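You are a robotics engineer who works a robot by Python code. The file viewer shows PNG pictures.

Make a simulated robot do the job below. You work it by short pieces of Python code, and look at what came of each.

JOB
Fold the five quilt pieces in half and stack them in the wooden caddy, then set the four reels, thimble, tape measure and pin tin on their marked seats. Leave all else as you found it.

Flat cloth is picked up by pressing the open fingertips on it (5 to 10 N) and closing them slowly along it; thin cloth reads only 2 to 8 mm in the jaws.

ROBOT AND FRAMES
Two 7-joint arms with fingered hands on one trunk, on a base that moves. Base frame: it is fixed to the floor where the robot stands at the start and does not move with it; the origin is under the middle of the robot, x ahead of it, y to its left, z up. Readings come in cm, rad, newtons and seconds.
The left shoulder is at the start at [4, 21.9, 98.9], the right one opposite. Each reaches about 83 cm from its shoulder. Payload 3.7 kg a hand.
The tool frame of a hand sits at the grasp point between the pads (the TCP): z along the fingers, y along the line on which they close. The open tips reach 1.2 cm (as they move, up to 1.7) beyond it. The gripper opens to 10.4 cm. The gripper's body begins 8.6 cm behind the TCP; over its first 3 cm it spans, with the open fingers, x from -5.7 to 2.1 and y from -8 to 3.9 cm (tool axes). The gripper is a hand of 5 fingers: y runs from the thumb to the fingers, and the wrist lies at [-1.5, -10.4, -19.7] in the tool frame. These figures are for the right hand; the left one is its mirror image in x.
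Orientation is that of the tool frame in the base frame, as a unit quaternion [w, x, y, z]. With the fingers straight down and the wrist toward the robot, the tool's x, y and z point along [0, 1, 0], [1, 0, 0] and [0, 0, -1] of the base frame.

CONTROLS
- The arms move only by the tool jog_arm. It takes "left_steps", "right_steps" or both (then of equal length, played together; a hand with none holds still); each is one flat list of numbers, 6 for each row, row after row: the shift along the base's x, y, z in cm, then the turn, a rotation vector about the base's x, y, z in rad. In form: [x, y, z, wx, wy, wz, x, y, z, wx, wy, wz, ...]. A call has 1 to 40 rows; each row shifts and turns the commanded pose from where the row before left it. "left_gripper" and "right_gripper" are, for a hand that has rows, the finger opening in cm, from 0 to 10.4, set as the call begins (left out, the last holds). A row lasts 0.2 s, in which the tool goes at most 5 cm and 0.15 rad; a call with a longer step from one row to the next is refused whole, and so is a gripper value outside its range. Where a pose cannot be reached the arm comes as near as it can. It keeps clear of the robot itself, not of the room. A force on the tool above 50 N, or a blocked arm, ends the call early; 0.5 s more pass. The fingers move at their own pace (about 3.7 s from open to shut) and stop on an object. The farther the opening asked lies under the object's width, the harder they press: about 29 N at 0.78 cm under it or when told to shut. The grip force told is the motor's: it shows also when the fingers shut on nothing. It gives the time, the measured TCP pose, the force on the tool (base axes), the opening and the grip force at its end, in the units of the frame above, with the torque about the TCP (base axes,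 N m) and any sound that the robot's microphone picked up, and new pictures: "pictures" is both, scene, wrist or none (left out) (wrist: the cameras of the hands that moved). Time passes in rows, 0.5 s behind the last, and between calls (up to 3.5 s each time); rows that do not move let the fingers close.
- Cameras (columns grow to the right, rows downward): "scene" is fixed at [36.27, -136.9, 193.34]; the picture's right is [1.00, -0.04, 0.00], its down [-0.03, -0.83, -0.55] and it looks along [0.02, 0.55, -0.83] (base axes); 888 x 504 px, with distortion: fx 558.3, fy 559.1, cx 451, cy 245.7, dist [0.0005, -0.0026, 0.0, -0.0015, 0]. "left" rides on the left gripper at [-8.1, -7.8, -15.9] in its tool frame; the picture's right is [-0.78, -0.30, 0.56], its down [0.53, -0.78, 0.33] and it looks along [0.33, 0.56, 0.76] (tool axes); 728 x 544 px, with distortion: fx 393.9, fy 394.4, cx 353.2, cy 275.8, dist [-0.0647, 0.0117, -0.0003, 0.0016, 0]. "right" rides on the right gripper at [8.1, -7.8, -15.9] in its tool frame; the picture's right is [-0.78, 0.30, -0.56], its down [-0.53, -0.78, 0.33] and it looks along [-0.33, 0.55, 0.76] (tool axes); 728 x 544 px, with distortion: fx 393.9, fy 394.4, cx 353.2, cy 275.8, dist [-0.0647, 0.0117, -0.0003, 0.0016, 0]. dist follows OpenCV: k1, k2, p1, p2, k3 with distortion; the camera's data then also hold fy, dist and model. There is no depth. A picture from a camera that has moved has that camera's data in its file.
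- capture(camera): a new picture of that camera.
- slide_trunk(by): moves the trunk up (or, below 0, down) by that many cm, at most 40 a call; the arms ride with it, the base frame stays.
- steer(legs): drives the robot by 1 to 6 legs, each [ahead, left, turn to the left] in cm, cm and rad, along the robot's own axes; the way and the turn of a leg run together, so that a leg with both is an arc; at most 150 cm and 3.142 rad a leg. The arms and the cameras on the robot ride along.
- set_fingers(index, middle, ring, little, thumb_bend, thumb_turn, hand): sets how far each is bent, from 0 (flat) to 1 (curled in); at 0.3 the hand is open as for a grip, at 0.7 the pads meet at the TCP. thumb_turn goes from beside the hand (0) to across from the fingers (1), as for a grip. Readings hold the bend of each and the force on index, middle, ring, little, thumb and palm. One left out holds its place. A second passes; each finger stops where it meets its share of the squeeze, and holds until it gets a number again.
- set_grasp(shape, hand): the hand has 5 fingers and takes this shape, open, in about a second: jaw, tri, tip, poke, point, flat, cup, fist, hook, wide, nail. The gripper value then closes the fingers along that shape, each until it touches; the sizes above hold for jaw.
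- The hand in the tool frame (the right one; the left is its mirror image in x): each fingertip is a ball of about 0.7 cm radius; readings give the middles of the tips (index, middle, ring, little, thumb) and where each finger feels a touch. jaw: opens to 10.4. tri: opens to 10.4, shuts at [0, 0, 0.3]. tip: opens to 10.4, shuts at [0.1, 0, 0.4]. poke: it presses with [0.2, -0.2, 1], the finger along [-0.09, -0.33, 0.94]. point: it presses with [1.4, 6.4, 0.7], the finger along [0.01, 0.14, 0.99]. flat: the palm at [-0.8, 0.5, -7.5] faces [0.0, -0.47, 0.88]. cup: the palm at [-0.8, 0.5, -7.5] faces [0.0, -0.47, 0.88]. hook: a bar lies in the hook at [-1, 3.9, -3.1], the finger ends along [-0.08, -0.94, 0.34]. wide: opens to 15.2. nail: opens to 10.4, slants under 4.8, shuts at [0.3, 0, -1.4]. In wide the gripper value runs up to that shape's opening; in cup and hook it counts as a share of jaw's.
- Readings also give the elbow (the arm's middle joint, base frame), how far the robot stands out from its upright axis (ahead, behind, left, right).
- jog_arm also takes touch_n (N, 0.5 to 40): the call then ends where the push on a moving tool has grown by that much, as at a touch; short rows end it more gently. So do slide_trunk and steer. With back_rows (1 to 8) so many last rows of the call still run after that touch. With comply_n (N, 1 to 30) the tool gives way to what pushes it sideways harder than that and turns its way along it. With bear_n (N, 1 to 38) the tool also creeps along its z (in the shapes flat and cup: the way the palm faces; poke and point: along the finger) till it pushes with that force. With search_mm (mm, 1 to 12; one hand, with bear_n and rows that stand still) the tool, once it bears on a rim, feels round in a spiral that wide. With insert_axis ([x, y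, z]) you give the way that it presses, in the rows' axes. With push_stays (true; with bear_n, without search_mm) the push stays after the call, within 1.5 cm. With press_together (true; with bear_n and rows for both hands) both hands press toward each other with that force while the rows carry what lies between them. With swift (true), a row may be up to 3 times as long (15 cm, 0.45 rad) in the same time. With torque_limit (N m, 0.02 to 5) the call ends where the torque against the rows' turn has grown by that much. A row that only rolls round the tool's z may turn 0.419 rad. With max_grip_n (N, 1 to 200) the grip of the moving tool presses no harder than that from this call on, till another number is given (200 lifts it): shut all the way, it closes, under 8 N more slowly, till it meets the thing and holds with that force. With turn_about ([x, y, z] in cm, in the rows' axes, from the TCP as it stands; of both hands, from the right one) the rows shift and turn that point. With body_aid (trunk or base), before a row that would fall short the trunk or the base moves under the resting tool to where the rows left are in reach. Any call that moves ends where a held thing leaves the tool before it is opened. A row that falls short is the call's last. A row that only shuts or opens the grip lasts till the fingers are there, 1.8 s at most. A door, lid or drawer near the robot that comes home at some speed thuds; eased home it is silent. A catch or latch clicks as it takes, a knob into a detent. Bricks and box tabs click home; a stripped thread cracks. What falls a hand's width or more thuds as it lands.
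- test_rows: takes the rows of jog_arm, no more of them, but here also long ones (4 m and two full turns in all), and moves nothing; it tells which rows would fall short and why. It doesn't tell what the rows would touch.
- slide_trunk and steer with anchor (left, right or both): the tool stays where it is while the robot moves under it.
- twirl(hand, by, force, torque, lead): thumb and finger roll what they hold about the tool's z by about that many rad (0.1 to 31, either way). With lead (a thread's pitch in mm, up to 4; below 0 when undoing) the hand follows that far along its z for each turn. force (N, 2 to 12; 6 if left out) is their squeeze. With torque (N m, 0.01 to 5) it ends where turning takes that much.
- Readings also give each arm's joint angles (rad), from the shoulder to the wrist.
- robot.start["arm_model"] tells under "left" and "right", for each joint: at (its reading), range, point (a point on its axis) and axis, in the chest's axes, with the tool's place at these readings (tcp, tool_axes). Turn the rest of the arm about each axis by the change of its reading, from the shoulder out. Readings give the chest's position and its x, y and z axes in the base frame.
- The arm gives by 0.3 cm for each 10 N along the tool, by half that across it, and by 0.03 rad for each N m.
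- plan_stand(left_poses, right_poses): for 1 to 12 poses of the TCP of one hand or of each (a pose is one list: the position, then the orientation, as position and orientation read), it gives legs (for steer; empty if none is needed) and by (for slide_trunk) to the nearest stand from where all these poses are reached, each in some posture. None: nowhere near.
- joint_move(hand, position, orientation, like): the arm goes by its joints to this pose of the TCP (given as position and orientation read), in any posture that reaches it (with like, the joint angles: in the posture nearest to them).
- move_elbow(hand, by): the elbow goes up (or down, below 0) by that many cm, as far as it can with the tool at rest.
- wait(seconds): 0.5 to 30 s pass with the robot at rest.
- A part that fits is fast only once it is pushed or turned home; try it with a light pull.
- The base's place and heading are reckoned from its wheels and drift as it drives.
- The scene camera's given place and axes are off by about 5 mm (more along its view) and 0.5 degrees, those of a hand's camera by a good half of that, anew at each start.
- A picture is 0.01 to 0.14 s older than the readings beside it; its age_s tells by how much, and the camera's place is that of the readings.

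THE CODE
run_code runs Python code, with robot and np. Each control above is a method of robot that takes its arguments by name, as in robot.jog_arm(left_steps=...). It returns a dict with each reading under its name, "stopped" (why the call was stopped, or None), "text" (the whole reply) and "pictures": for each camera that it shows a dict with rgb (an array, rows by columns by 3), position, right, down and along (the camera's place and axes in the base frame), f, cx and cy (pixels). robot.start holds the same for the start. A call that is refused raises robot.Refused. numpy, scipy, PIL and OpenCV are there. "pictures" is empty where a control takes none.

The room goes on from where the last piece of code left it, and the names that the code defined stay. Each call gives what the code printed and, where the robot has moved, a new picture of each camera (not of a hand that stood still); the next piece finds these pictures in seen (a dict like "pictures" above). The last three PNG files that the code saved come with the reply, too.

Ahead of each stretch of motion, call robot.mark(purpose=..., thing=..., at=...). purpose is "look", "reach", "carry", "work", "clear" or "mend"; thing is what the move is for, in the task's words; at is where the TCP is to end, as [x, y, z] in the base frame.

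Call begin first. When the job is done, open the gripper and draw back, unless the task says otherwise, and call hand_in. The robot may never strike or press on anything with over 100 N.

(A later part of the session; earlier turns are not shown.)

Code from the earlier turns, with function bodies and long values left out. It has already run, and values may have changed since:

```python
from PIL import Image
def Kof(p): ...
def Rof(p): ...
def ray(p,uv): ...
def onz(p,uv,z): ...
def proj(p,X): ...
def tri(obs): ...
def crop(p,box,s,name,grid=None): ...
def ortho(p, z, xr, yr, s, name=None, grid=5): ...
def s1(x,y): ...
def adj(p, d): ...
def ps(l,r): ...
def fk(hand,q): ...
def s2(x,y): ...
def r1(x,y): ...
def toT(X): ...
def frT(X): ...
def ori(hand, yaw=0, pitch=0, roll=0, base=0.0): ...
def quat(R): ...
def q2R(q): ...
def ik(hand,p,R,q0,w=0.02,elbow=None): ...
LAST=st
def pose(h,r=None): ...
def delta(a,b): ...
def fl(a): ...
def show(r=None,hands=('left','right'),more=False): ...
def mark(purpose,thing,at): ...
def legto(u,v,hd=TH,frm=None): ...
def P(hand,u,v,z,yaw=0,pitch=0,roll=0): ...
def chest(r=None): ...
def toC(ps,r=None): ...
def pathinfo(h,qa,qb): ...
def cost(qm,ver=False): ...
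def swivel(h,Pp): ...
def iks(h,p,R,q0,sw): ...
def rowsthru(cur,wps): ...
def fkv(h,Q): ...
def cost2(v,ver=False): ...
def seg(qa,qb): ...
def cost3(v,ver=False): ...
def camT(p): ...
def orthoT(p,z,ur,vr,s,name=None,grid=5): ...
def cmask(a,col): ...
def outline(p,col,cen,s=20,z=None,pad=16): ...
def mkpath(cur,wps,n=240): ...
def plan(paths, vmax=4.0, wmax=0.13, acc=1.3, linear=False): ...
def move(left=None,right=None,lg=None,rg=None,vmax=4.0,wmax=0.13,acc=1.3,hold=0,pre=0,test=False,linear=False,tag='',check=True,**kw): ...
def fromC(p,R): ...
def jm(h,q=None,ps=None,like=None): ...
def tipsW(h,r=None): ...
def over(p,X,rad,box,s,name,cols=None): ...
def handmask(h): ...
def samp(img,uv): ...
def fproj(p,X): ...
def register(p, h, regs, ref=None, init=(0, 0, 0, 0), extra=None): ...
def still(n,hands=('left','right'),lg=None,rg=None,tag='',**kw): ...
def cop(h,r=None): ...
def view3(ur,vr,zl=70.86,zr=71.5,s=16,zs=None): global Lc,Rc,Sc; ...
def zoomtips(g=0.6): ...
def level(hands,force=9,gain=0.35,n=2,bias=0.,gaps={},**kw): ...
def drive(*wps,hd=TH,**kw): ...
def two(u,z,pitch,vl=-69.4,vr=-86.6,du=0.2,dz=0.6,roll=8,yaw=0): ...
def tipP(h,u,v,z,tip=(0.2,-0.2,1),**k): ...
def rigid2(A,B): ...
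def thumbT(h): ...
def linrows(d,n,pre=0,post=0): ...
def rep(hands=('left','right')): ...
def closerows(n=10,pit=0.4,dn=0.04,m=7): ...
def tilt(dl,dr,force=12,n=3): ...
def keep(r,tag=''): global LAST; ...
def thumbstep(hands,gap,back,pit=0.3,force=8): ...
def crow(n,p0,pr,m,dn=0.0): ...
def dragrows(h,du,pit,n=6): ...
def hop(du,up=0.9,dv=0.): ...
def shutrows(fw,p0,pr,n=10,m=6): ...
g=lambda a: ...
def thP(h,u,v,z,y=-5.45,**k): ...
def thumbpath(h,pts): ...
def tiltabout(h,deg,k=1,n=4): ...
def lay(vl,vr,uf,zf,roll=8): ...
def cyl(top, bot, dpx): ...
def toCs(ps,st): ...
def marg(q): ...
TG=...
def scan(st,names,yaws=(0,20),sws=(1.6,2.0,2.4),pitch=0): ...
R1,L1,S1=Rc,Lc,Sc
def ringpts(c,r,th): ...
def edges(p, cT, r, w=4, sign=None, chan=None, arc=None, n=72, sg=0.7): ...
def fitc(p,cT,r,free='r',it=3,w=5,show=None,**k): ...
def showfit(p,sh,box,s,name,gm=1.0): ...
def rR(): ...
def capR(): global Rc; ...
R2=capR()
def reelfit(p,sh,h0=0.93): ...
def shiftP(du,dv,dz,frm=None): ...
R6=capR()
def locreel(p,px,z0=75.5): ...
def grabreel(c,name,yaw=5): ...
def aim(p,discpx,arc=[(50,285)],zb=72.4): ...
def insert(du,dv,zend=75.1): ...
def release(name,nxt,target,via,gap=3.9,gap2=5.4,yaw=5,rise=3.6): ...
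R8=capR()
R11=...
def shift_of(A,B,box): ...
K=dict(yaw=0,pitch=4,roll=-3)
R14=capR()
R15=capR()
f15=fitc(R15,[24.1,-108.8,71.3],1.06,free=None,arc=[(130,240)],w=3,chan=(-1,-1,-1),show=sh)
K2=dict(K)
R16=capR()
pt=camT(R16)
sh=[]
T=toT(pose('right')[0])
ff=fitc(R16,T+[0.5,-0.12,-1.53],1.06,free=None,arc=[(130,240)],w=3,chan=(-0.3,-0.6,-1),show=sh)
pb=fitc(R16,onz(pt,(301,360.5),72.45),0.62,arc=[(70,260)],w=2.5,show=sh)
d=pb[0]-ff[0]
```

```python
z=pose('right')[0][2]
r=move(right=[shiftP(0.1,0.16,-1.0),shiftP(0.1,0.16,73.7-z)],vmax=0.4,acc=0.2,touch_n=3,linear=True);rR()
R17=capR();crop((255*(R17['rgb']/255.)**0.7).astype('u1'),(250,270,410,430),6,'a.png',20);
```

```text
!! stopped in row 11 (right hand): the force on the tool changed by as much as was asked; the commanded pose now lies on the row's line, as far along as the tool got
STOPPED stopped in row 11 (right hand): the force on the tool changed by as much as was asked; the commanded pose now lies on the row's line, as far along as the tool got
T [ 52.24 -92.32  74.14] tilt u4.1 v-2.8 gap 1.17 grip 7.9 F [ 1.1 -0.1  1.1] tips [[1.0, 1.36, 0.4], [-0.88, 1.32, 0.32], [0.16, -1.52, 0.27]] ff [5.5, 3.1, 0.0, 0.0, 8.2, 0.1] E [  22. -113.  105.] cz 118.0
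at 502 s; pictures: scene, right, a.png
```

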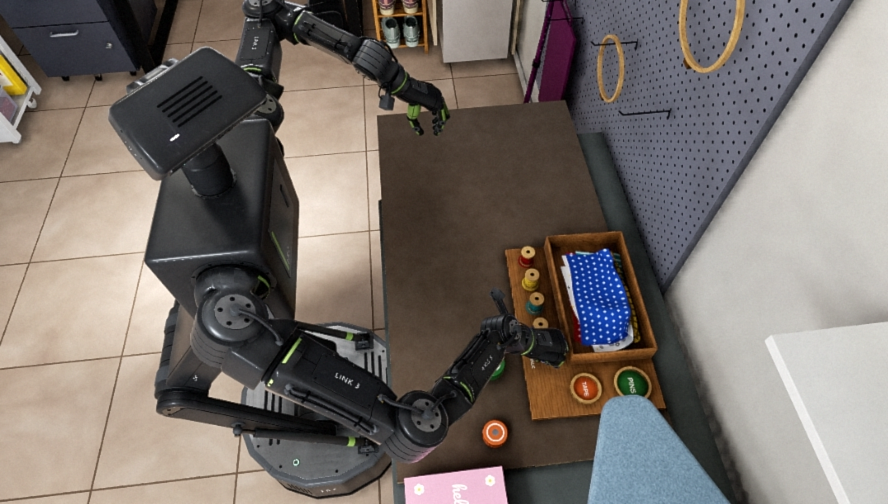

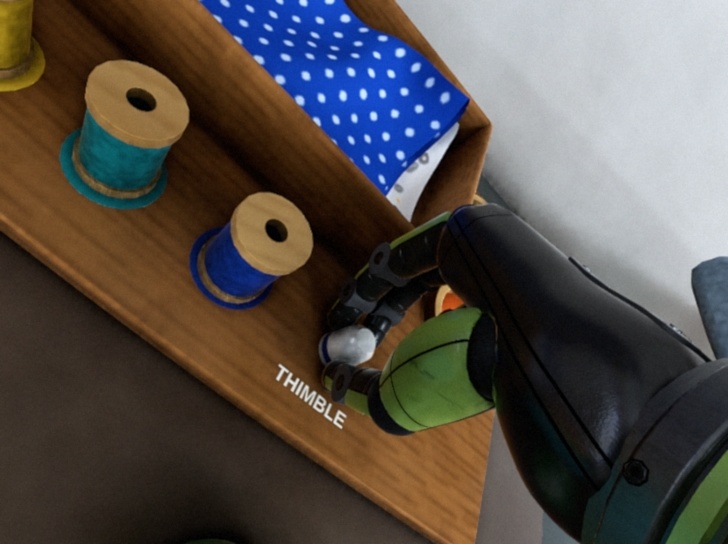

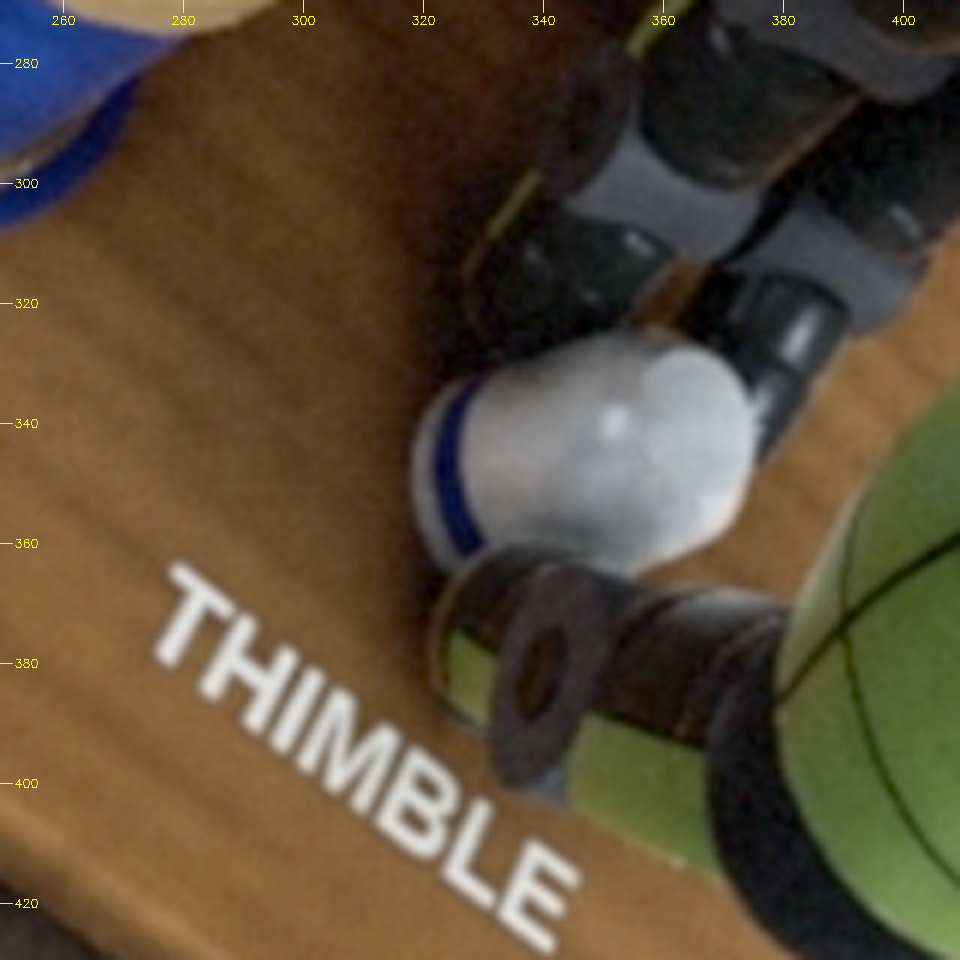

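```python
G=lambda p,gm=0.8:(255*(p['rgb']/255.)**gm).astype('u1')
a=crop(G(R2),(380,55,510,220),5,'a.png',20);b=crop(G(R1),(325,115,455,280),5,'a.png',20);Image.fromarray(np.hstack([a,b])).save('a.png')
a=crop(G(R14),(310,145,410,245),6,'b.png',20);b=crop(G(R15),(345,110,445,210),6,'b.png',20);Image.fromarray(np.hstack([a,b])).save('b.png')
ims=[crop(G(p),bx,2,'c.png',20) for p,bx in[(R1,(500,130,728,330)),(R2,(500,50,728,250)),(R8,(500,0,728,200)),(R6,(500,70,728,270)),(R16,(500,230,728,430)),(R11,(500,0,728,200))]]
Image.fromarray(np.vstack([np.hstack(ims[:3]),np.hstack(ims[3:])])).save('c.png')
```

```text
at 502 s; pictures: a.png, b.png, c.png
```

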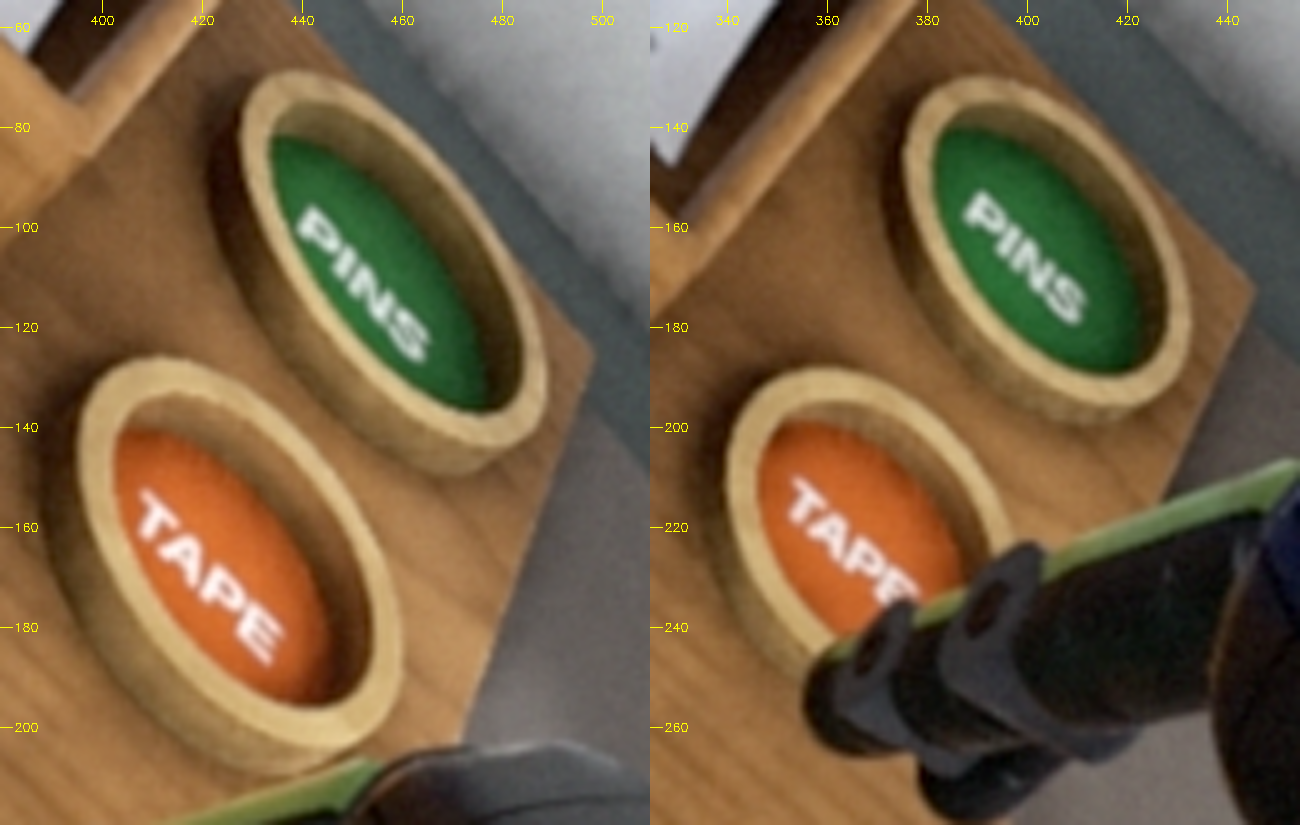

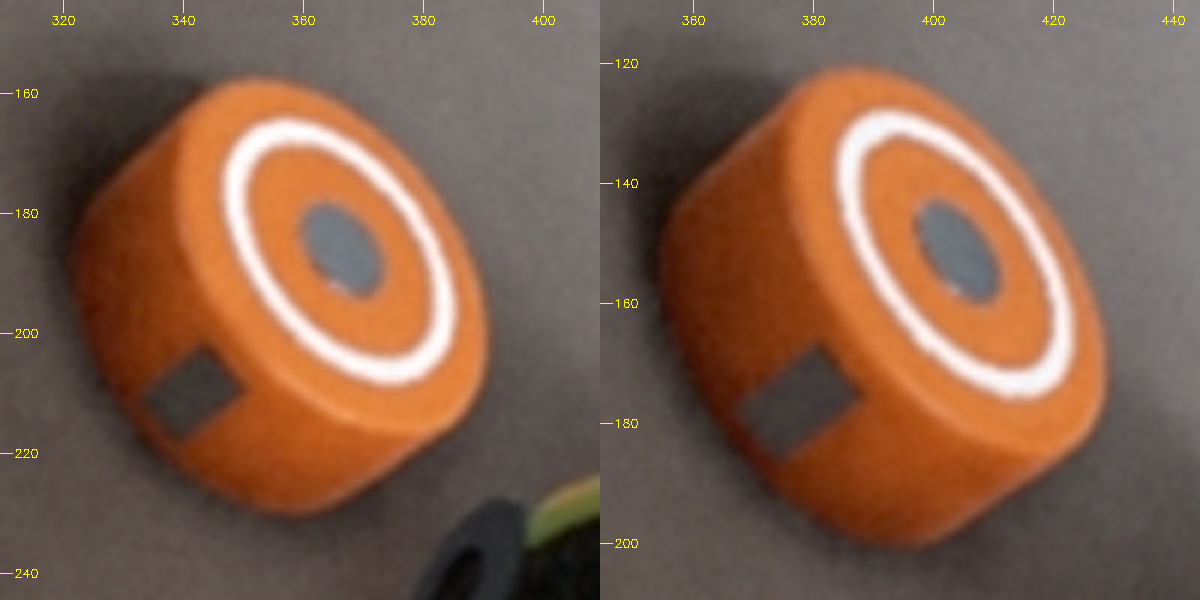

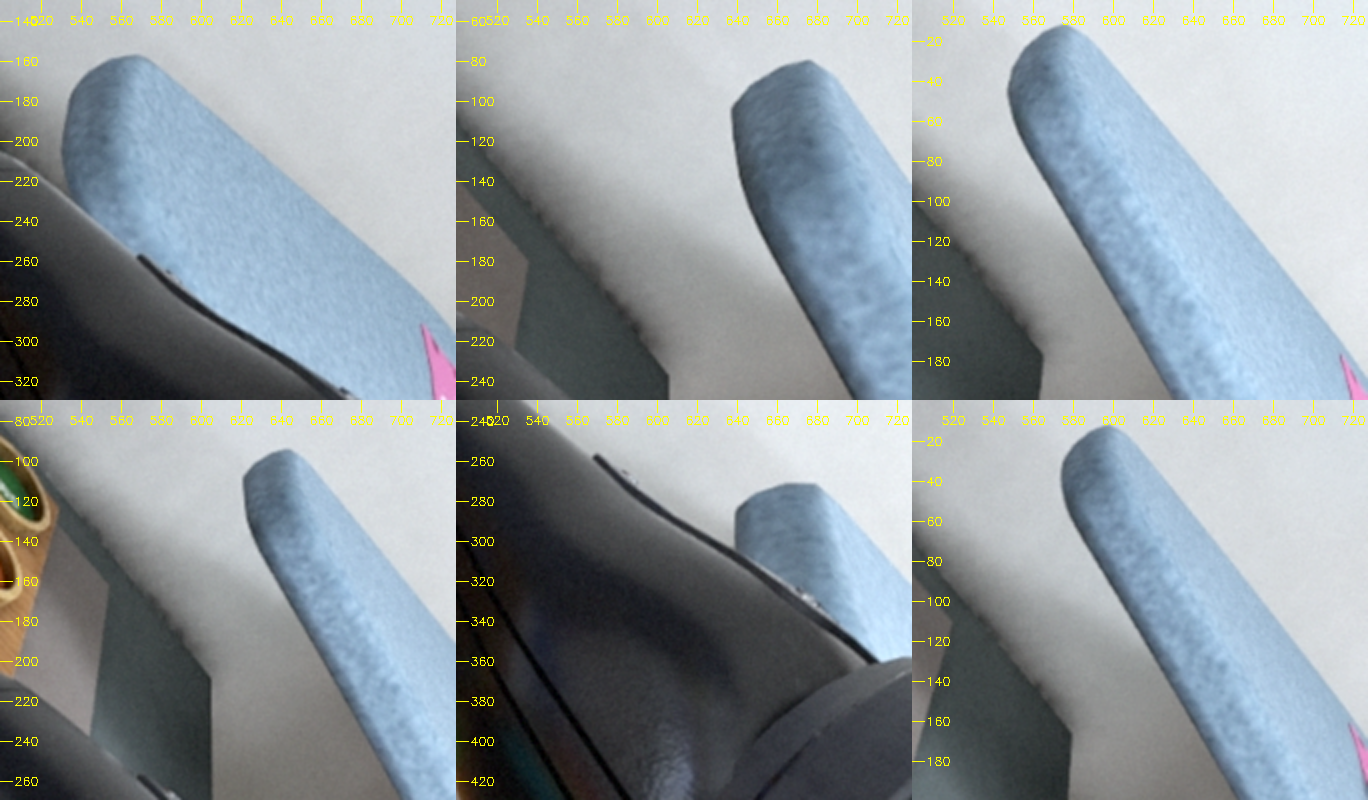

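```python
X,res=tri([(R1,(569,157.5)),(R2,(676,80)),(R8,(576,12)),(R6,(644,94)),(R16,(680,272)),(R11,(599,12.5))]);print('iron top tip',toT(X),res)
X,res=tri([(R2,(638,104)),(R16,(639,284)),(R6,(621,111))]);print('iron lower tip',toT(X),res)
sh=[];pt=camT(R2)
for n,px,r in[('tape',(427,165),3.45),('pins',(458.5,106),4.1)]:
    zt=73.9
    o=fitc(R2,onz(pt,px,zt),r,w=3,arc=[(220,60)],show=sh);i=fitc(R2,o[0],r-0.55,w=2.5,show=sh)
    print(n,'outer',o,'inner',i)
    for zb in(72.5,72.7,72.9):
        b=fitc(R2,[i[0][0],i[0][1],zb],o[1],free=None,w=4,arc=[(80,170)],chan=(-1,-1,-1));print('   foot at',zb,b[0][:2]-i[0][:2],b[2:])
showfit(R2,sh,(380,55,510,220),6,'a.png',0.8)
sh=[];pt=camT(R14)
for zt in(73.5,73.7,73.9):
    o=fitc(R14,onz(pt,(366.3,186),zt),1.9,w=3,chan=(0,-1,-1),show=sh);e=fitc(R14,o[0],2.65,w=3,arc=[(250,40)],show=sh)
    b=fitc(R14,[o[0][0],o[0][1],71.3],e[1],free=None,w=3,arc=[(80,210)],chan=(-1,0,1),show=sh);print('tape',zt,o[:2],e[:2],b[0][:2]-o[0][:2])
o2=fitc(R2,onz(camT(R2),(415,494),73.8),1.9,w=3,chan=(0,-1,-1),arc=[(330,230)]);print('tape in R2',o2)
showfit(R14,sh,(310,145,410,245),8,'b.png',0.8)
sh=[];pt=camT(R8)
for zt in(73.5,73.7,73.9):
    o=fitc(R8,onz(pt,(221,108),zt),2.43,w=3,chan=(-1,0,-1),show=sh);e=fitc(R8,o[0],3.33,w=3,arc=[(240,30)],show=sh)
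    b=fitc(R8,[o[0][0],o[0][1],71.3],e[1],free=None,w=3,arc=[(70,170)],chan=(1,-1,0),show=sh);print('tin',zt,o[:2],e[:2],b[0][:2]-o[0][:2])
showfit(R8,sh,(150,55,290,190),6,'c.png',0.8);
```

```text
iron top tip [  66.32 -108.8    87.84] [0.2  0.05 0.1  0.14 0.05 0.01]
iron lower tip [  66.75 -109.22   85.08] [0.2  0.06 0.25]
tape outer (array([  59.69, -100.86,   73.9 ]), np.float64(3.3482410996093455), 43, np.float64(0.008917795672505946)) inner (array([  59.64, -100.87,   73.9 ]), np.float64(2.712951761623693), 72, np.float64(0.01243985745588505))
Traceback (most recent call last):
  File "code193", line 9, in <module>
    b=fitc(R2,[i[0][0],i[0][1],zb],o[1],free=None,w=4,arc=[(80,170)],chan=(-1,-1,-1));print('   foot at',zb,b[0][:2]-i[0][:2],b[2:])
  File "code170", line 21, in fitc
    E=edges(p,cT,r,w=w if i==0 else 2.5,**k);D=ray(pt,E);o=np.array(pt['position'])
                                               ~~~^^^^^^
  File "code2", line 9, in ray
    n=cv2.undistortPointsIter(uv,Kof(p),np.array(p['dist'],float),None,None,(3,50,1e-9)).reshape(-1,2)
      ~~~~~~~~~~~~~~~~~~~~~~~^^^^^^^^^^^^^^^^^^^^^^^^^^^^^^^^^^^^^^^^^^^^^^^^^^^^^^^^^^^
cv2.error: OpenCV(4.12.0) /io/opencv/modules/calib3d/src/undistort.dispatch.cpp:347: error: (-215:Assertion failed) CV_IS_MAT(_src) && CV_IS_MAT(_dst) && (_src->rows == 1 || _src->cols == 1) && (_dst->rows == 1 || _dst->cols == 1) && _src->cols + _src->rows - 1 == _dst->rows + _dst->cols - 1 && (CV_MAT_TYPE(_src->type) == CV_32FC2 || CV_MAT_TYPE(_src->type) == CV_64FC2) && (CV_MAT_TYPE(_dst->type) == CV_32FC2 || CV_MAT_TYPE(_dst->type) == CV_64FC2) in function 'cvUndistortPointsInternal'
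at 502 s; pictures: none, as the robot has not moved
```

```python
def sf(*a,**k):
    try: return fitc(*a,**k)
    except Exception as e: return (np.full(3,np.nan),np.nan,0,0)
sh=[];pt=camT(R2)
for n,px,r,far,lip in[('tape',(427,165),3.4,(437,163),(445.5,159)),('pins',(458.5,106),4.1,(464,101),(471,95))]:
    for zt in(73.5,73.7,73.9):
        o=sf(R2,onz(pt,px,zt),r,w=3,arc=[(220,60)],show=sh);i=sf(R2,o[0],r-0.6,w=2.5,show=sh)
        b=sf(R2,[i[0][0],i[0][1],72.65],i[1],free=None,w=4,arc=[(250,30)],show=sh)
        print(n,zt,'outer',o[:2],'inner',i[:2],'floor',b[0][:2]-i[0][:2])
showfit(R2,sh,(380,55,510,220),6,'a.png',0.8)
sh=[];pt=camT(R14)
for zt in(73.5,73.7,73.9):
    o=sf(R14,onz(pt,(366.3,186),zt),1.9,w=3,chan=(0,-1,-1),show=sh);e=sf(R14,o[0],2.65,w=3,arc=[(250,40)],show=sh)
    b=sf(R14,[o[0][0],o[0][1],71.3],e[1],free=None,w=3,arc=[(80,210)],chan=(-1,0,1),show=sh);print('tape',zt,o[:2],e[:2],b[0][:2]-o[0][:2])
o2=sf(R2,onz(camT(R2),(415,494),73.7),1.9,w=3,chan=(0,-1,-1),arc=[(330,230)]);print('tape in R2',o2)
showfit(R14,sh,(310,145,410,245),8,'b.png',0.8)
sh=[];pt=camT(R8)
for zt in(73.5,73.7,73.9):
    o=sf(R8,onz(pt,(221,108),zt),2.43,w=3,chan=(-1,0,-1),show=sh);e=sf(R8,o[0],3.33,w=3,arc=[(240,30)],show=sh)
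    b=sf(R8,[o[0][0],o[0][1],71.3],e[1],free=None,w=3,arc=[(70,170)],chan=(1,-1,0),show=sh);print('tin',zt,o[:2],e[:2],b[0][:2]-o[0][:2])
showfit(R8,sh,(150,55,290,190),6,'c.png',0.8);
```

```text
tape 73.5 outer (array([  60.31, -101.05,   73.5 ]), np.float64(3.4297064259818506)) inner (array([  60.26, -101.05,   73.5 ]), np.float64(2.7785686439068145)) floor [-0.27  0.09]
tape 73.7 outer (array([  60.  , -100.95,   73.7 ]), np.float64(3.3891667738154596)) inner (array([  59.95, -100.96,   73.7 ]), np.float64(2.745760275025849)) floor [ 0.08 -0.01]
tape 73.9 outer (array([  59.69, -100.86,   73.9 ]), np.float64(3.3484368301354492)) inner (array([  59.64, -100.87,   73.9 ]), np.float64(2.7128228781428105)) floor [ 0.44 -0.1 ]
pins 73.5 outer (array([  71.06, -101.52,   73.5 ]), np.float64(4.1186175794930255)) inner (array([  70.91, -101.53,   73.5 ]), np.float64(3.4784210770226576)) floor [-0.14  0.27]
pins 73.7 outer (array([  70.62, -101.43,   73.7 ]), np.float64(4.070416150221671)) inner (array([  70.47, -101.43,   73.7 ]), np.float64(3.4373812432954476)) floor [0.36 0.14]
pins 73.9 outer (array([  70.18, -101.33,   73.9 ]), np.float64(4.021893048407128)) inner (array([  70.04, -101.33,   73.9 ]), np.float64(3.3965176648732216)) floor [0.84 0.03]
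tape 73.5 (array([  39.07, -107.92,   73.5 ]), np.float64(1.9524602706565586)) (array([  39.04, -107.9 ,   73.5 ]), np.float64(2.5213239022351988)) [-0.26  0.08]
tape 73.7 (array([  38.8 , -107.83,   73.7 ]), np.float64(1.9310292301156493)) (array([  38.78, -107.81,   73.7 ]), np.float64(2.4943912450581385)) [-0.03  0.01]
tape 73.9 (array([  38.54, -107.74,   73.9 ]), np.float64(1.9096550757656048)) (array([  38.51, -107.72,   73.9 ]), np.float64(2.4679446365785713)) [ 0.21 -0.07]
tape in R2 (array([  38.52, -107.55,   73.7 ]), np.float64(1.8808692294357483), 48, np.float64(0.004711197918359056))
tin 73.5 (array([ 41.1 , -92.08,  73.5 ]), np.float64(2.4939785359784485)) (array([ 41.  , -92.12,  73.5 ]), np.float64(3.367868826331795)) [nan nan]
tin 73.7 (array([ 40.91, -92.14,  73.7 ]), np.float64(2.470704141253531)) (array([ 40.81, -92.18,  73.7 ]), np.float64(3.3366012527141122)) [nan nan]
tin 73.9 (array([ 40.72, -92.19,  73.9 ]), np.float64(2.4474295719067967)) (array([ 40.63, -92.23,  73.9 ]), np.float64(3.303010905681371)) [-0.14 -0.04]
at 502 s; pictures: a.png, b.png, c.png
```

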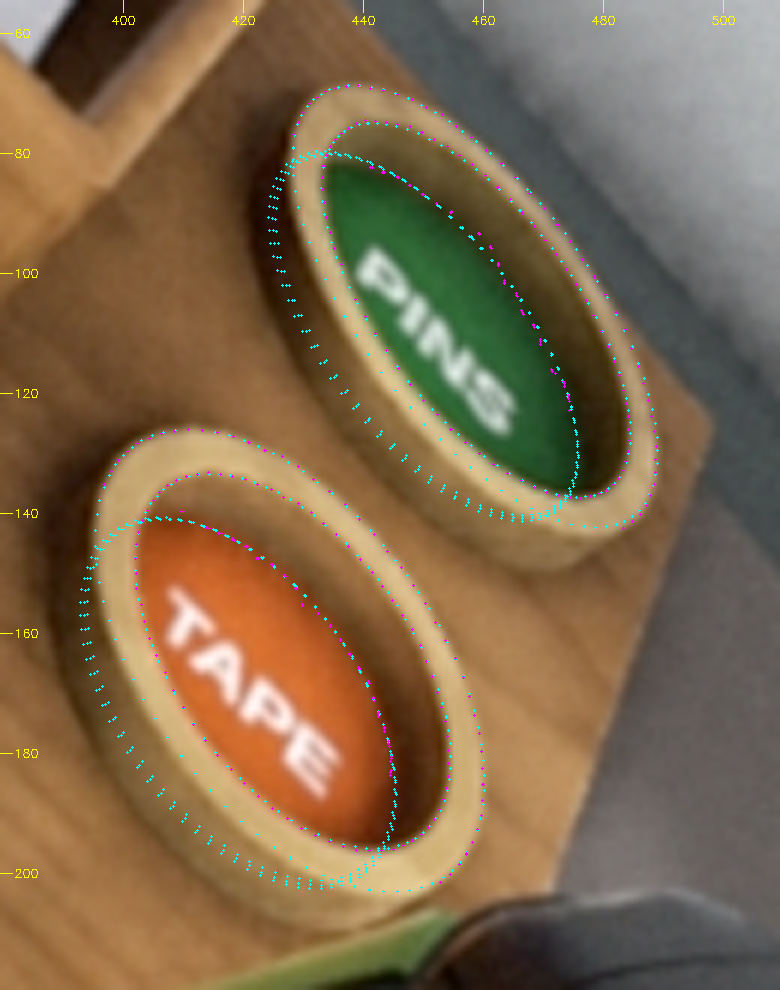

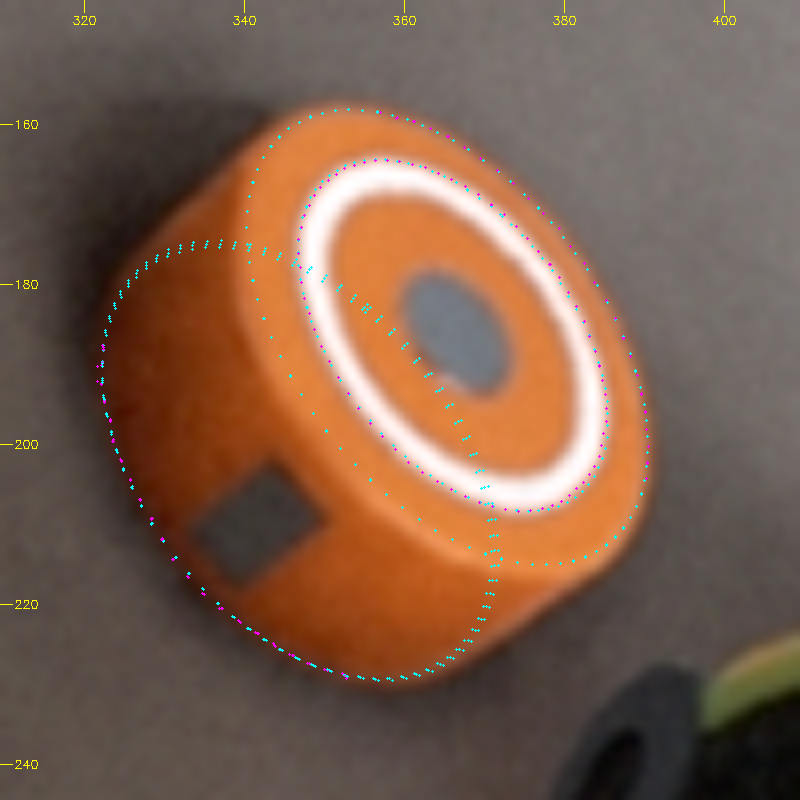

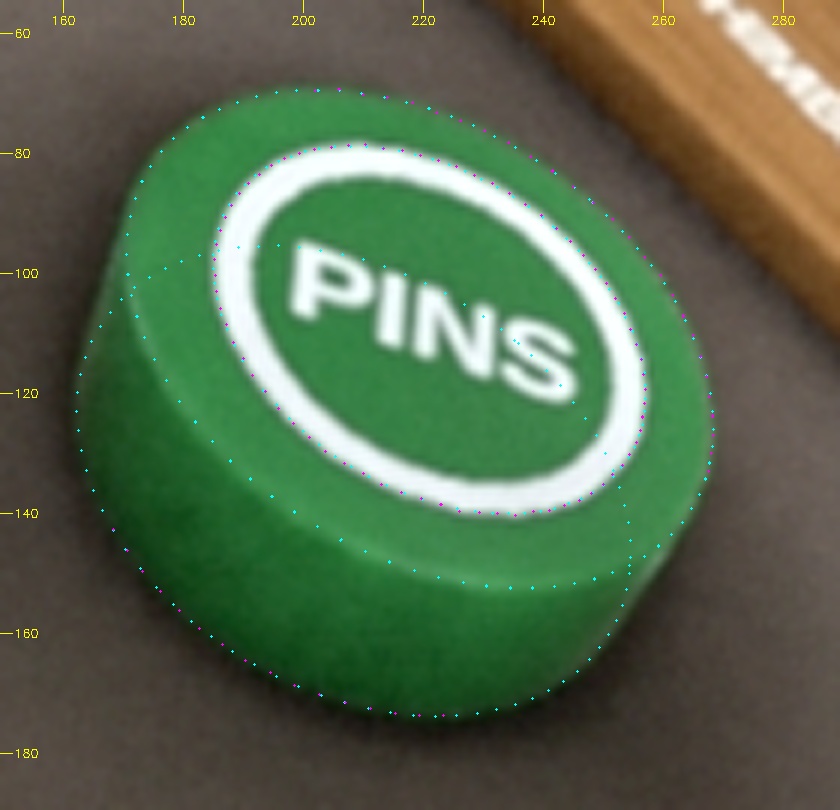

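```python
q0=np.array(LAST['right_joint angles']);print(q0,swivel('right',fk('right',q0)[2]))
TG.update({'tape':(38.3,-107.7,73.4),'tape+':(38.3,-107.7,79),'tin':(40,-92.1,73.6),'tin+':(40,-92.1,79),'tseat':(59.6,-100.7,74.6),'pseat':(70.5,-101,74.8),'pseat+':(70.5,-101,78)})
for st in[(-6.5,-76.7,0.55,108),(-6.5,-78,0.5,107)]:
    print(st);scan(st,['tape','tape+','tin','tin+','tseat','pseat','pseat+'],yaws=(0,-10),sws=(1.3,1.7))
```

```text
[ 1.1   0.52 -1.65  1.33  0.47 -0.83  1.21] 1.566277269187957
(-6.5, -76.7, 0.55, 108)
tape [ 16. -43. -15.] y0 s1.3 e0.0 m0.26 E(7,-125,105) | y0 s1.7 e0.0 m0.18 E(2,-123,96) | y-10 s1.3 e0.0 m0.22 E(8,-125,105) | y-10 s1.7 e0.0 m0.13 E(3,-123,96)
tape+ [ 16. -43.  -9.] y0 s1.3 e0.0 m0.17 E(6,-125,109) | y0 s1.7 e0.0 m0.17 E(2,-124,99) | y-10 s1.3 e0.0 m0.13 E(7,-125,109) | y-10 s1.7 e0.0 m0.13 E(3,-124,99)
tin [ 25. -30. -15.] y0 s1.3 e0.0 m0.15 E(25,-120,105) | y0 s1.7 e0.0 m0.15 E(19,-120,96) | y-10 s1.3 e0.0 m0.15 E(27,-118,105) | y-10 s1.7 e0.0 m0.15 E(21,-119,96)
tin+ [ 25. -30.  -9.] y0 s1.3 e0.0 m0.00 E(24,-120,108) | y0 s1.7 e0.0 m0.06 E(20,-121,98) | y-10 s1.3 e0.0 m0.06 E(26,-119,109) | y-10 s1.7 e0.0 m0.06 E(22,-120,98)
tseat [ 38. -47. -14.] y0 s1.3 e0.0 m0.85 E(27,-118,105) | y0 s1.7 e0.0 m0.90 E(24,-118,98) | y-10 s1.3 e0.0 m0.79 E(28,-117,106) | y-10 s1.7 e0.0 m0.88 E(25,-117,98)
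pseat [ 48. -52. -13.] y0 s1.3 e0.0 m0.84 E(33,-110,104) | y0 s1.7 e0.0 m0.97 E(32,-111,99) | y-10 s1.3 e0.0 m0.82 E(34,-110,104) | y-10 s1.7 e0.0 m0.99 E(32,-110,99)
pseat+ [ 48. -52. -10.] y0 s1.3 e0.0 m0.75 E(33,-111,106) | y0 s1.7 e0.0 m1.02 E(32,-111,100) | y-10 s1.3 e0.0 m0.74 E(33,-110,106) | y-10 s1.7 e0.0 m1.04 E(32,-111,100)
(-6.5, -78, 0.5, 107)
tape [ 19. -41. -14.] y0 s1.3 e0.0 m0.23 E(8,-127,105) | y0 s1.7 e0.0 m0.11 E(3,-125,95) | y-10 s1.3 e0.0 m0.19 E(10,-127,105) | y-10 s1.7 e0.0 m0.05 E(5,-125,95)
tape+ [ 19. -41.  -8.] y0 s1.3 e0.0 m0.14 E(7,-127,109) | y0 s1.7 e0.0 m0.14 E(4,-126,98) | y-10 s1.3 e0.0 m0.11 E(9,-127,108) | y-10 s1.7 e0.0 m0.11 E(5,-126,98)
tin [ 27. -27. -14.] y0 s1.3 e0.0 m0.17 E(26,-120,105) | y0 s1.7 e0.0 m0.17 E(21,-121,95) | y-10 s1.3 e0.0 m0.17 E(28,-118,105) | y-10 s1.7 e0.0 m0.17 E(23,-120,95)
tin+ [ 27. -27.  -8.] y0 s1.3 e0.0 m0.08 E(25,-120,108) | y0 s1.7 e0.0 m0.08 E(22,-122,98) | y-10 s1.3 e0.0 m0.09 E(27,-119,108) | y-10 s1.7 e0.0 m0.09 E(24,-120,98)
tseat [ 41. -43. -13.] y0 s1.3 e0.0 m0.71 E(27,-119,105) | y0 s1.7 e0.0 m0.91 E(25,-119,97) | y-10 s1.3 e0.0 m0.69 E(28,-118,105) | y-10 s1.7 e0.0 m0.89 E(26,-118,97)
pseat [ 51. -48. -12.] y0 s1.3 e0.0 m0.79 E(33,-111,103) | y0 s1.7 e0.0 m0.94 E(32,-111,98) | y-10 s1.3 e0.0 m0.78 E(34,-110,103) | y-10 s1.7 e0.0 m0.96 E(32,-111,98)
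pseat+ [ 51. -48.  -9.] y0 s1.3 e0.0 m0.72 E(33,-112,105) | y0 s1.7 e0.0 m0.99 E(32,-112,100) | y-10 s1.3 e0.0 m0.72 E(33,-111,105) | y-10 s1.7 e0.0 m1.01 E(32,-111,100)
at 502 s; pictures: none, as the robot has not moved
```

```python
mark('clear','thimble',pose('right')[0]+[0,0,3.6])
r=move(right=[shiftP(-0.05,0,0.6),shiftP(-0.3,0,3.8)],rg=2.1,pre=2,vmax=1.8,acc=0.5);rR()
R18=capR();crop(G(R18),(250,270,410,430),4,'b.png',20)
mark('reach','tape measure',frT([38.25,-107.6,73.4]))
r=move(right=[P('right',47,-97,81,yaw=3,pitch=2,roll=-1.5),P('right',38.25,-107.6,82,yaw=2)],rg=7.2,vmax=3.5,acc=0.8,hold=1);rR()
R19=capR();pt=camT(R19);sh=[]
for zt in (73.7,):
    o=sf(R19,[38.7,-107.7,zt],1.92,w=6,chan=(0,-1,-1),show=sh);print(o)
    e=sf(R19,o[0],2.5,w=3,arc=[(250,60)],show=sh);print(e)
    b=sf(R19,[o[0][0],o[0][1],71.4],2.6,w=3,arc=[(100,230)],chan=(-1,0,1),show=sh);print(b)
showfit(R19,sh,(220,300,380,460),6,'a.png',0.8);
```

```text
T [ 51.91 -92.35  77.86] tilt u4.1 v-2.8 gap 1.95 grip 0.0 F [ 1.1  0.3 -0.1] tips [[0.95, 1.82, 0.49], [-0.94, 1.8, 0.52], [0.03, -1.9, 0.31]] ff [0.0, 0.1, 0.0, 0.0, 0.1, 0.0] E [  22. -114.  107.] cz 118.0
T [  38.23 -107.58   82.06] tilt u0.2 v0.3 gap 7.25 grip 0.1 F [1.3 0.4 0. ] tips [[0.88, 4.31, 0.45], [-0.93, 4.29, 0.4], [-0.01, -4.45, 0.33]] ff [0.1, 0.0, 0.0, 0.0, 0.0, 0.0] E [   8. -128.  113.] cz 118.04
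(array([  38.64, -107.6 ,   73.7 ]), np.float64(1.9013773849784823), 72, np.float64(0.004396712253969537))
(array([  38.57, -107.55,   73.7 ]), np.float64(2.601593989297065), 34, np.float64(0.0047682000435052))
(array([  38.67, -107.62,   71.4 ]), np.float64(2.638199277468477), 22, np.float64(0.0068628188507440235))
at 507 s; pictures: scene, right, b.png, a.png
```

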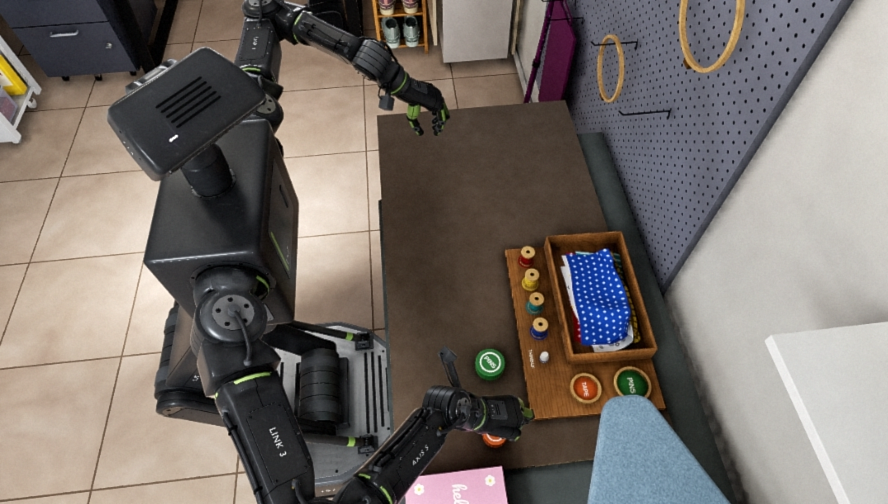

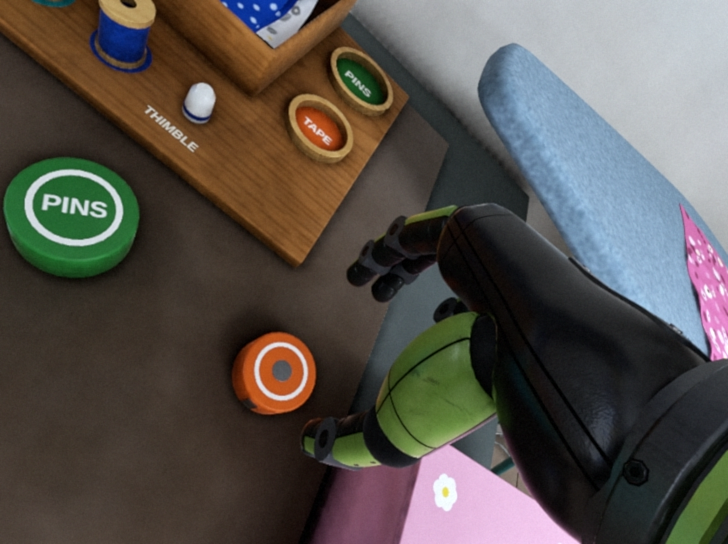

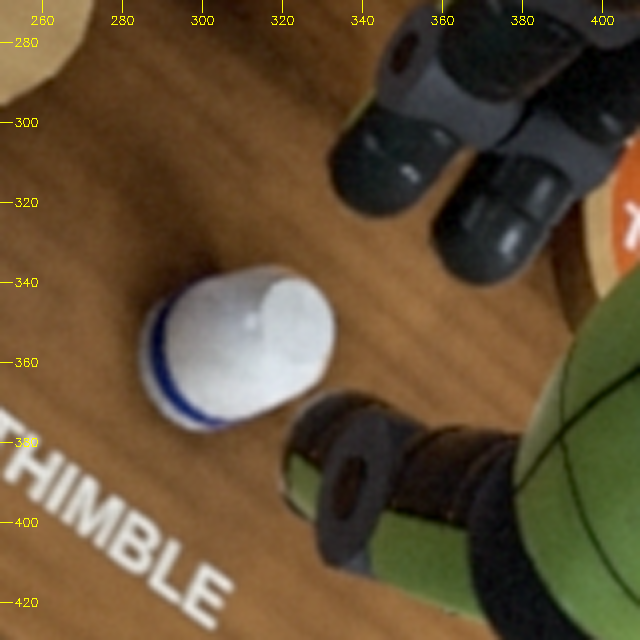

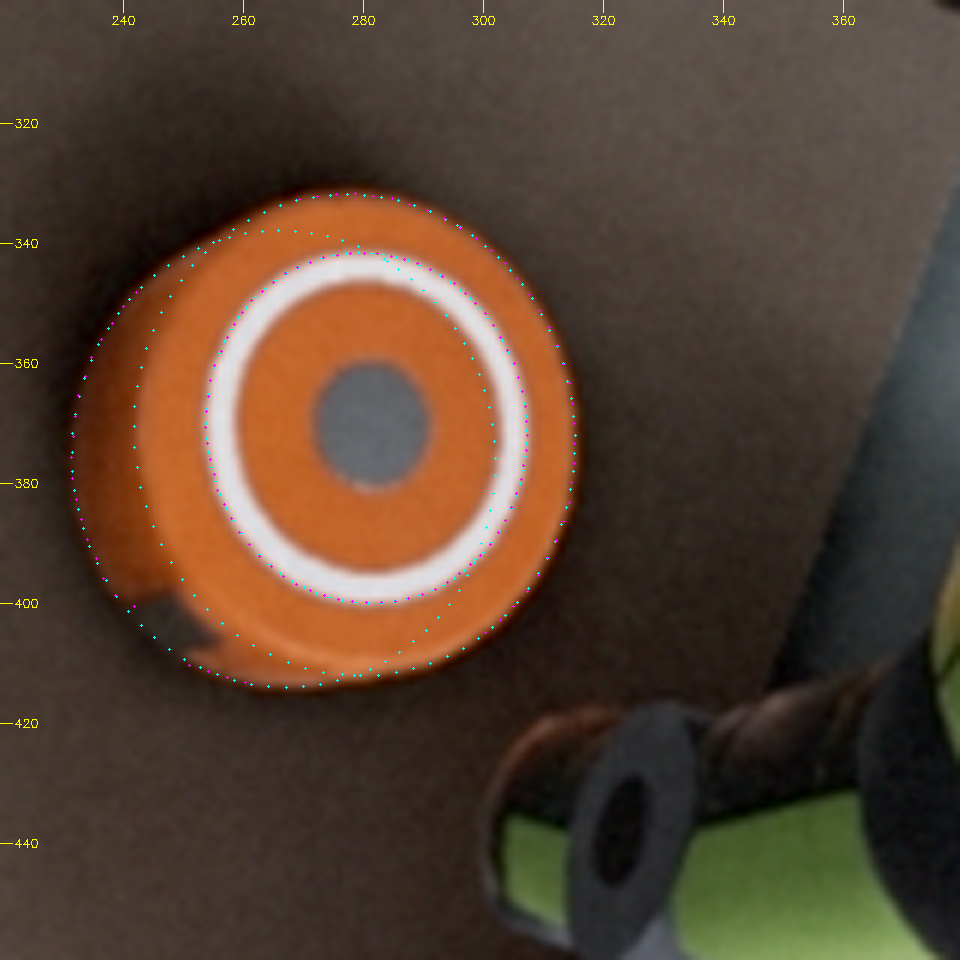

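```python
r=keep(robot.slide_trunk(by=-8.4));rR()
T=toT(pose('right')[0])
if np.linalg.norm(T-[38.22,-107.55,73.45])>0.15:
    r=move(right=[P('right',38.22,-107.55,73.45,yaw=2)],rg=4.0,max_grip_n=12,vmax=0.5,hold=5)
else: r=still(6,hands=('right',),rg=4.0,max_grip_n=12)
rR()
R20=capR();pt=camT(R20);sh=[]
o=sf(R20,[38.64,-107.6,73.7],1.9,w=6,chan=(0,-1,-1),arc=[(60,340)],show=sh);print(o,o[0]-toT(pose('right')[0]))
showfit(R20,sh,(250,260,430,440),5,'a.png',0.8);
```

```text
T [  38.18 -107.56   73.73] tilt u0.2 v0.2 gap 7.25 grip 0.0 F [ 1.2  0.  -0.2] tips [[0.88, 4.31, 0.45], [-0.93, 4.29, 0.4], [-0.01, -4.45, 0.33]] ff [0.0, 0.0, 0.0, 0.0, 0.0, 0.0] E [   8. -128.  104.] cz 109.52
T [  38.24 -107.55   73.37] tilt u0.2 v-0.2 gap 4.37 grip 12.3 F [ 0.6  0.1 -0.2] tips [[0.86, 2.83, 0.45], [-0.93, 2.88, 0.38], [0.06, -3.22, 0.26]] ff [5.8, 5.7, 0.0, 0.0, 11.6, 0.0] E [   8. -128.  104.] cz 109.52
(array([  38.55, -107.76,   73.7 ]), np.float64(1.905486222703342), 57, np.float64(0.004532450489303841)) [ 0.31 -0.21  0.33]
at 510 s; pictures: scene, right, left, a.png
```

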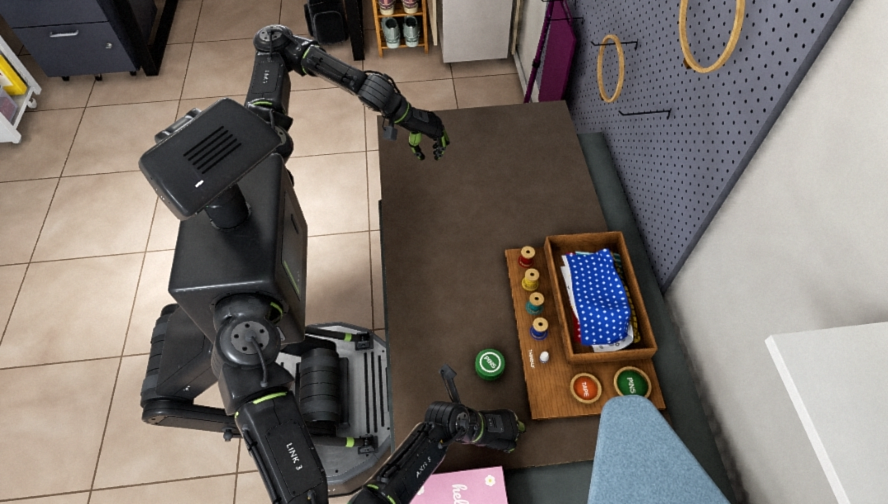

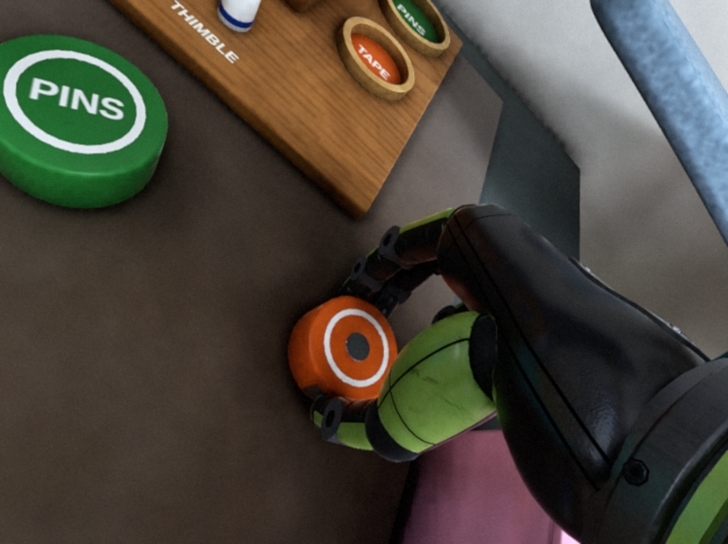

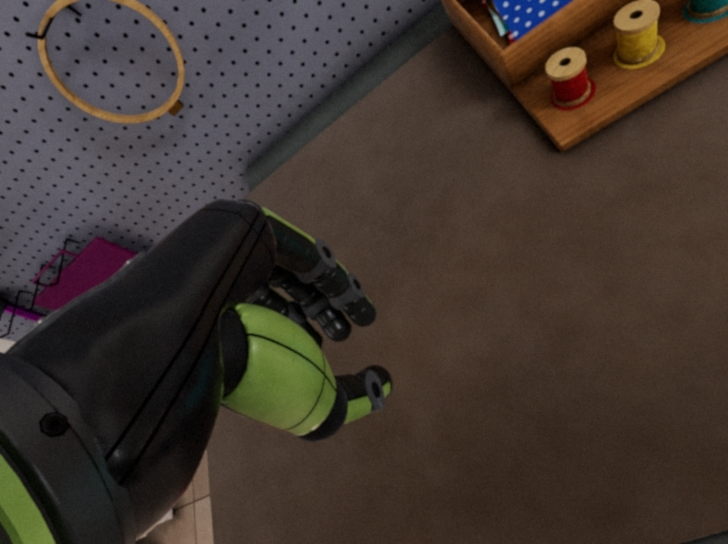

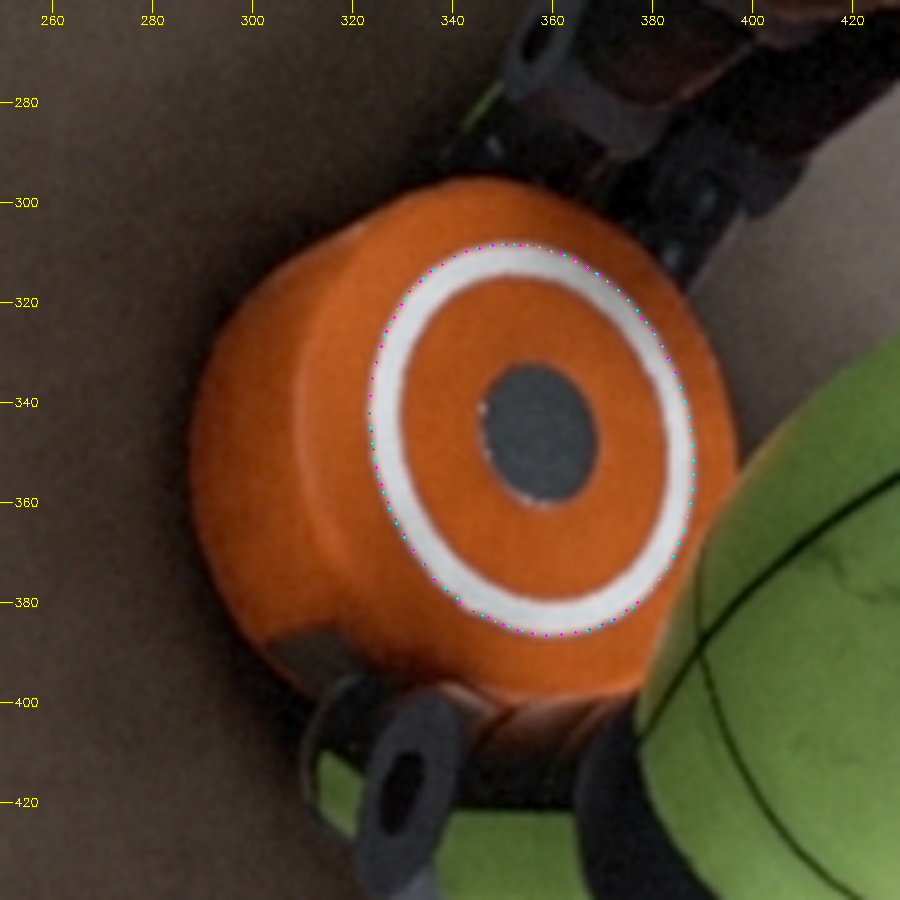

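```python
mark('carry','tape measure',frT([59.9,-100.5,74.6]))
r=move(right=[P('right',38.6,-107.2,75.8,yaw=2),P('right',46,-102.8,79,yaw=1),P('right',59.8,-100.4,79.0,yaw=0)],vmax=3.5,acc=0.7);rR()
R21=capR();pt=camT(R21);sh=[];T=toT(pose('right')[0])
o=sf(R21,T+[0.31,-0.21,0.33],1.9,w=6,chan=(0,-1,-1),arc=[(60,340)],show=sh);print(o,o[0]-T)
showfit(R21,sh,(220,260,430,460),5,'a.png',0.8);
```

```text
T [  59.84 -100.39   78.93] tilt u0.1 v0.1 gap 4.37 grip 12.1 F [ 1.   0.2 -0.5] tips [[0.86, 2.83, 0.45], [-0.93, 2.88, 0.38], [0.06, -3.22, 0.26]] ff [5.8, 5.6, 0.0, 0.0, 11.5, 0.0] E [  23. -115.  104.] cz 109.58
(array([  60.17, -100.62,   79.26]), np.float64(1.9084399203820326), 57, np.float64(0.004197208644433514)) [ 0.33 -0.23  0.33]
at 514 s; pictures: scene, right, a.png
```

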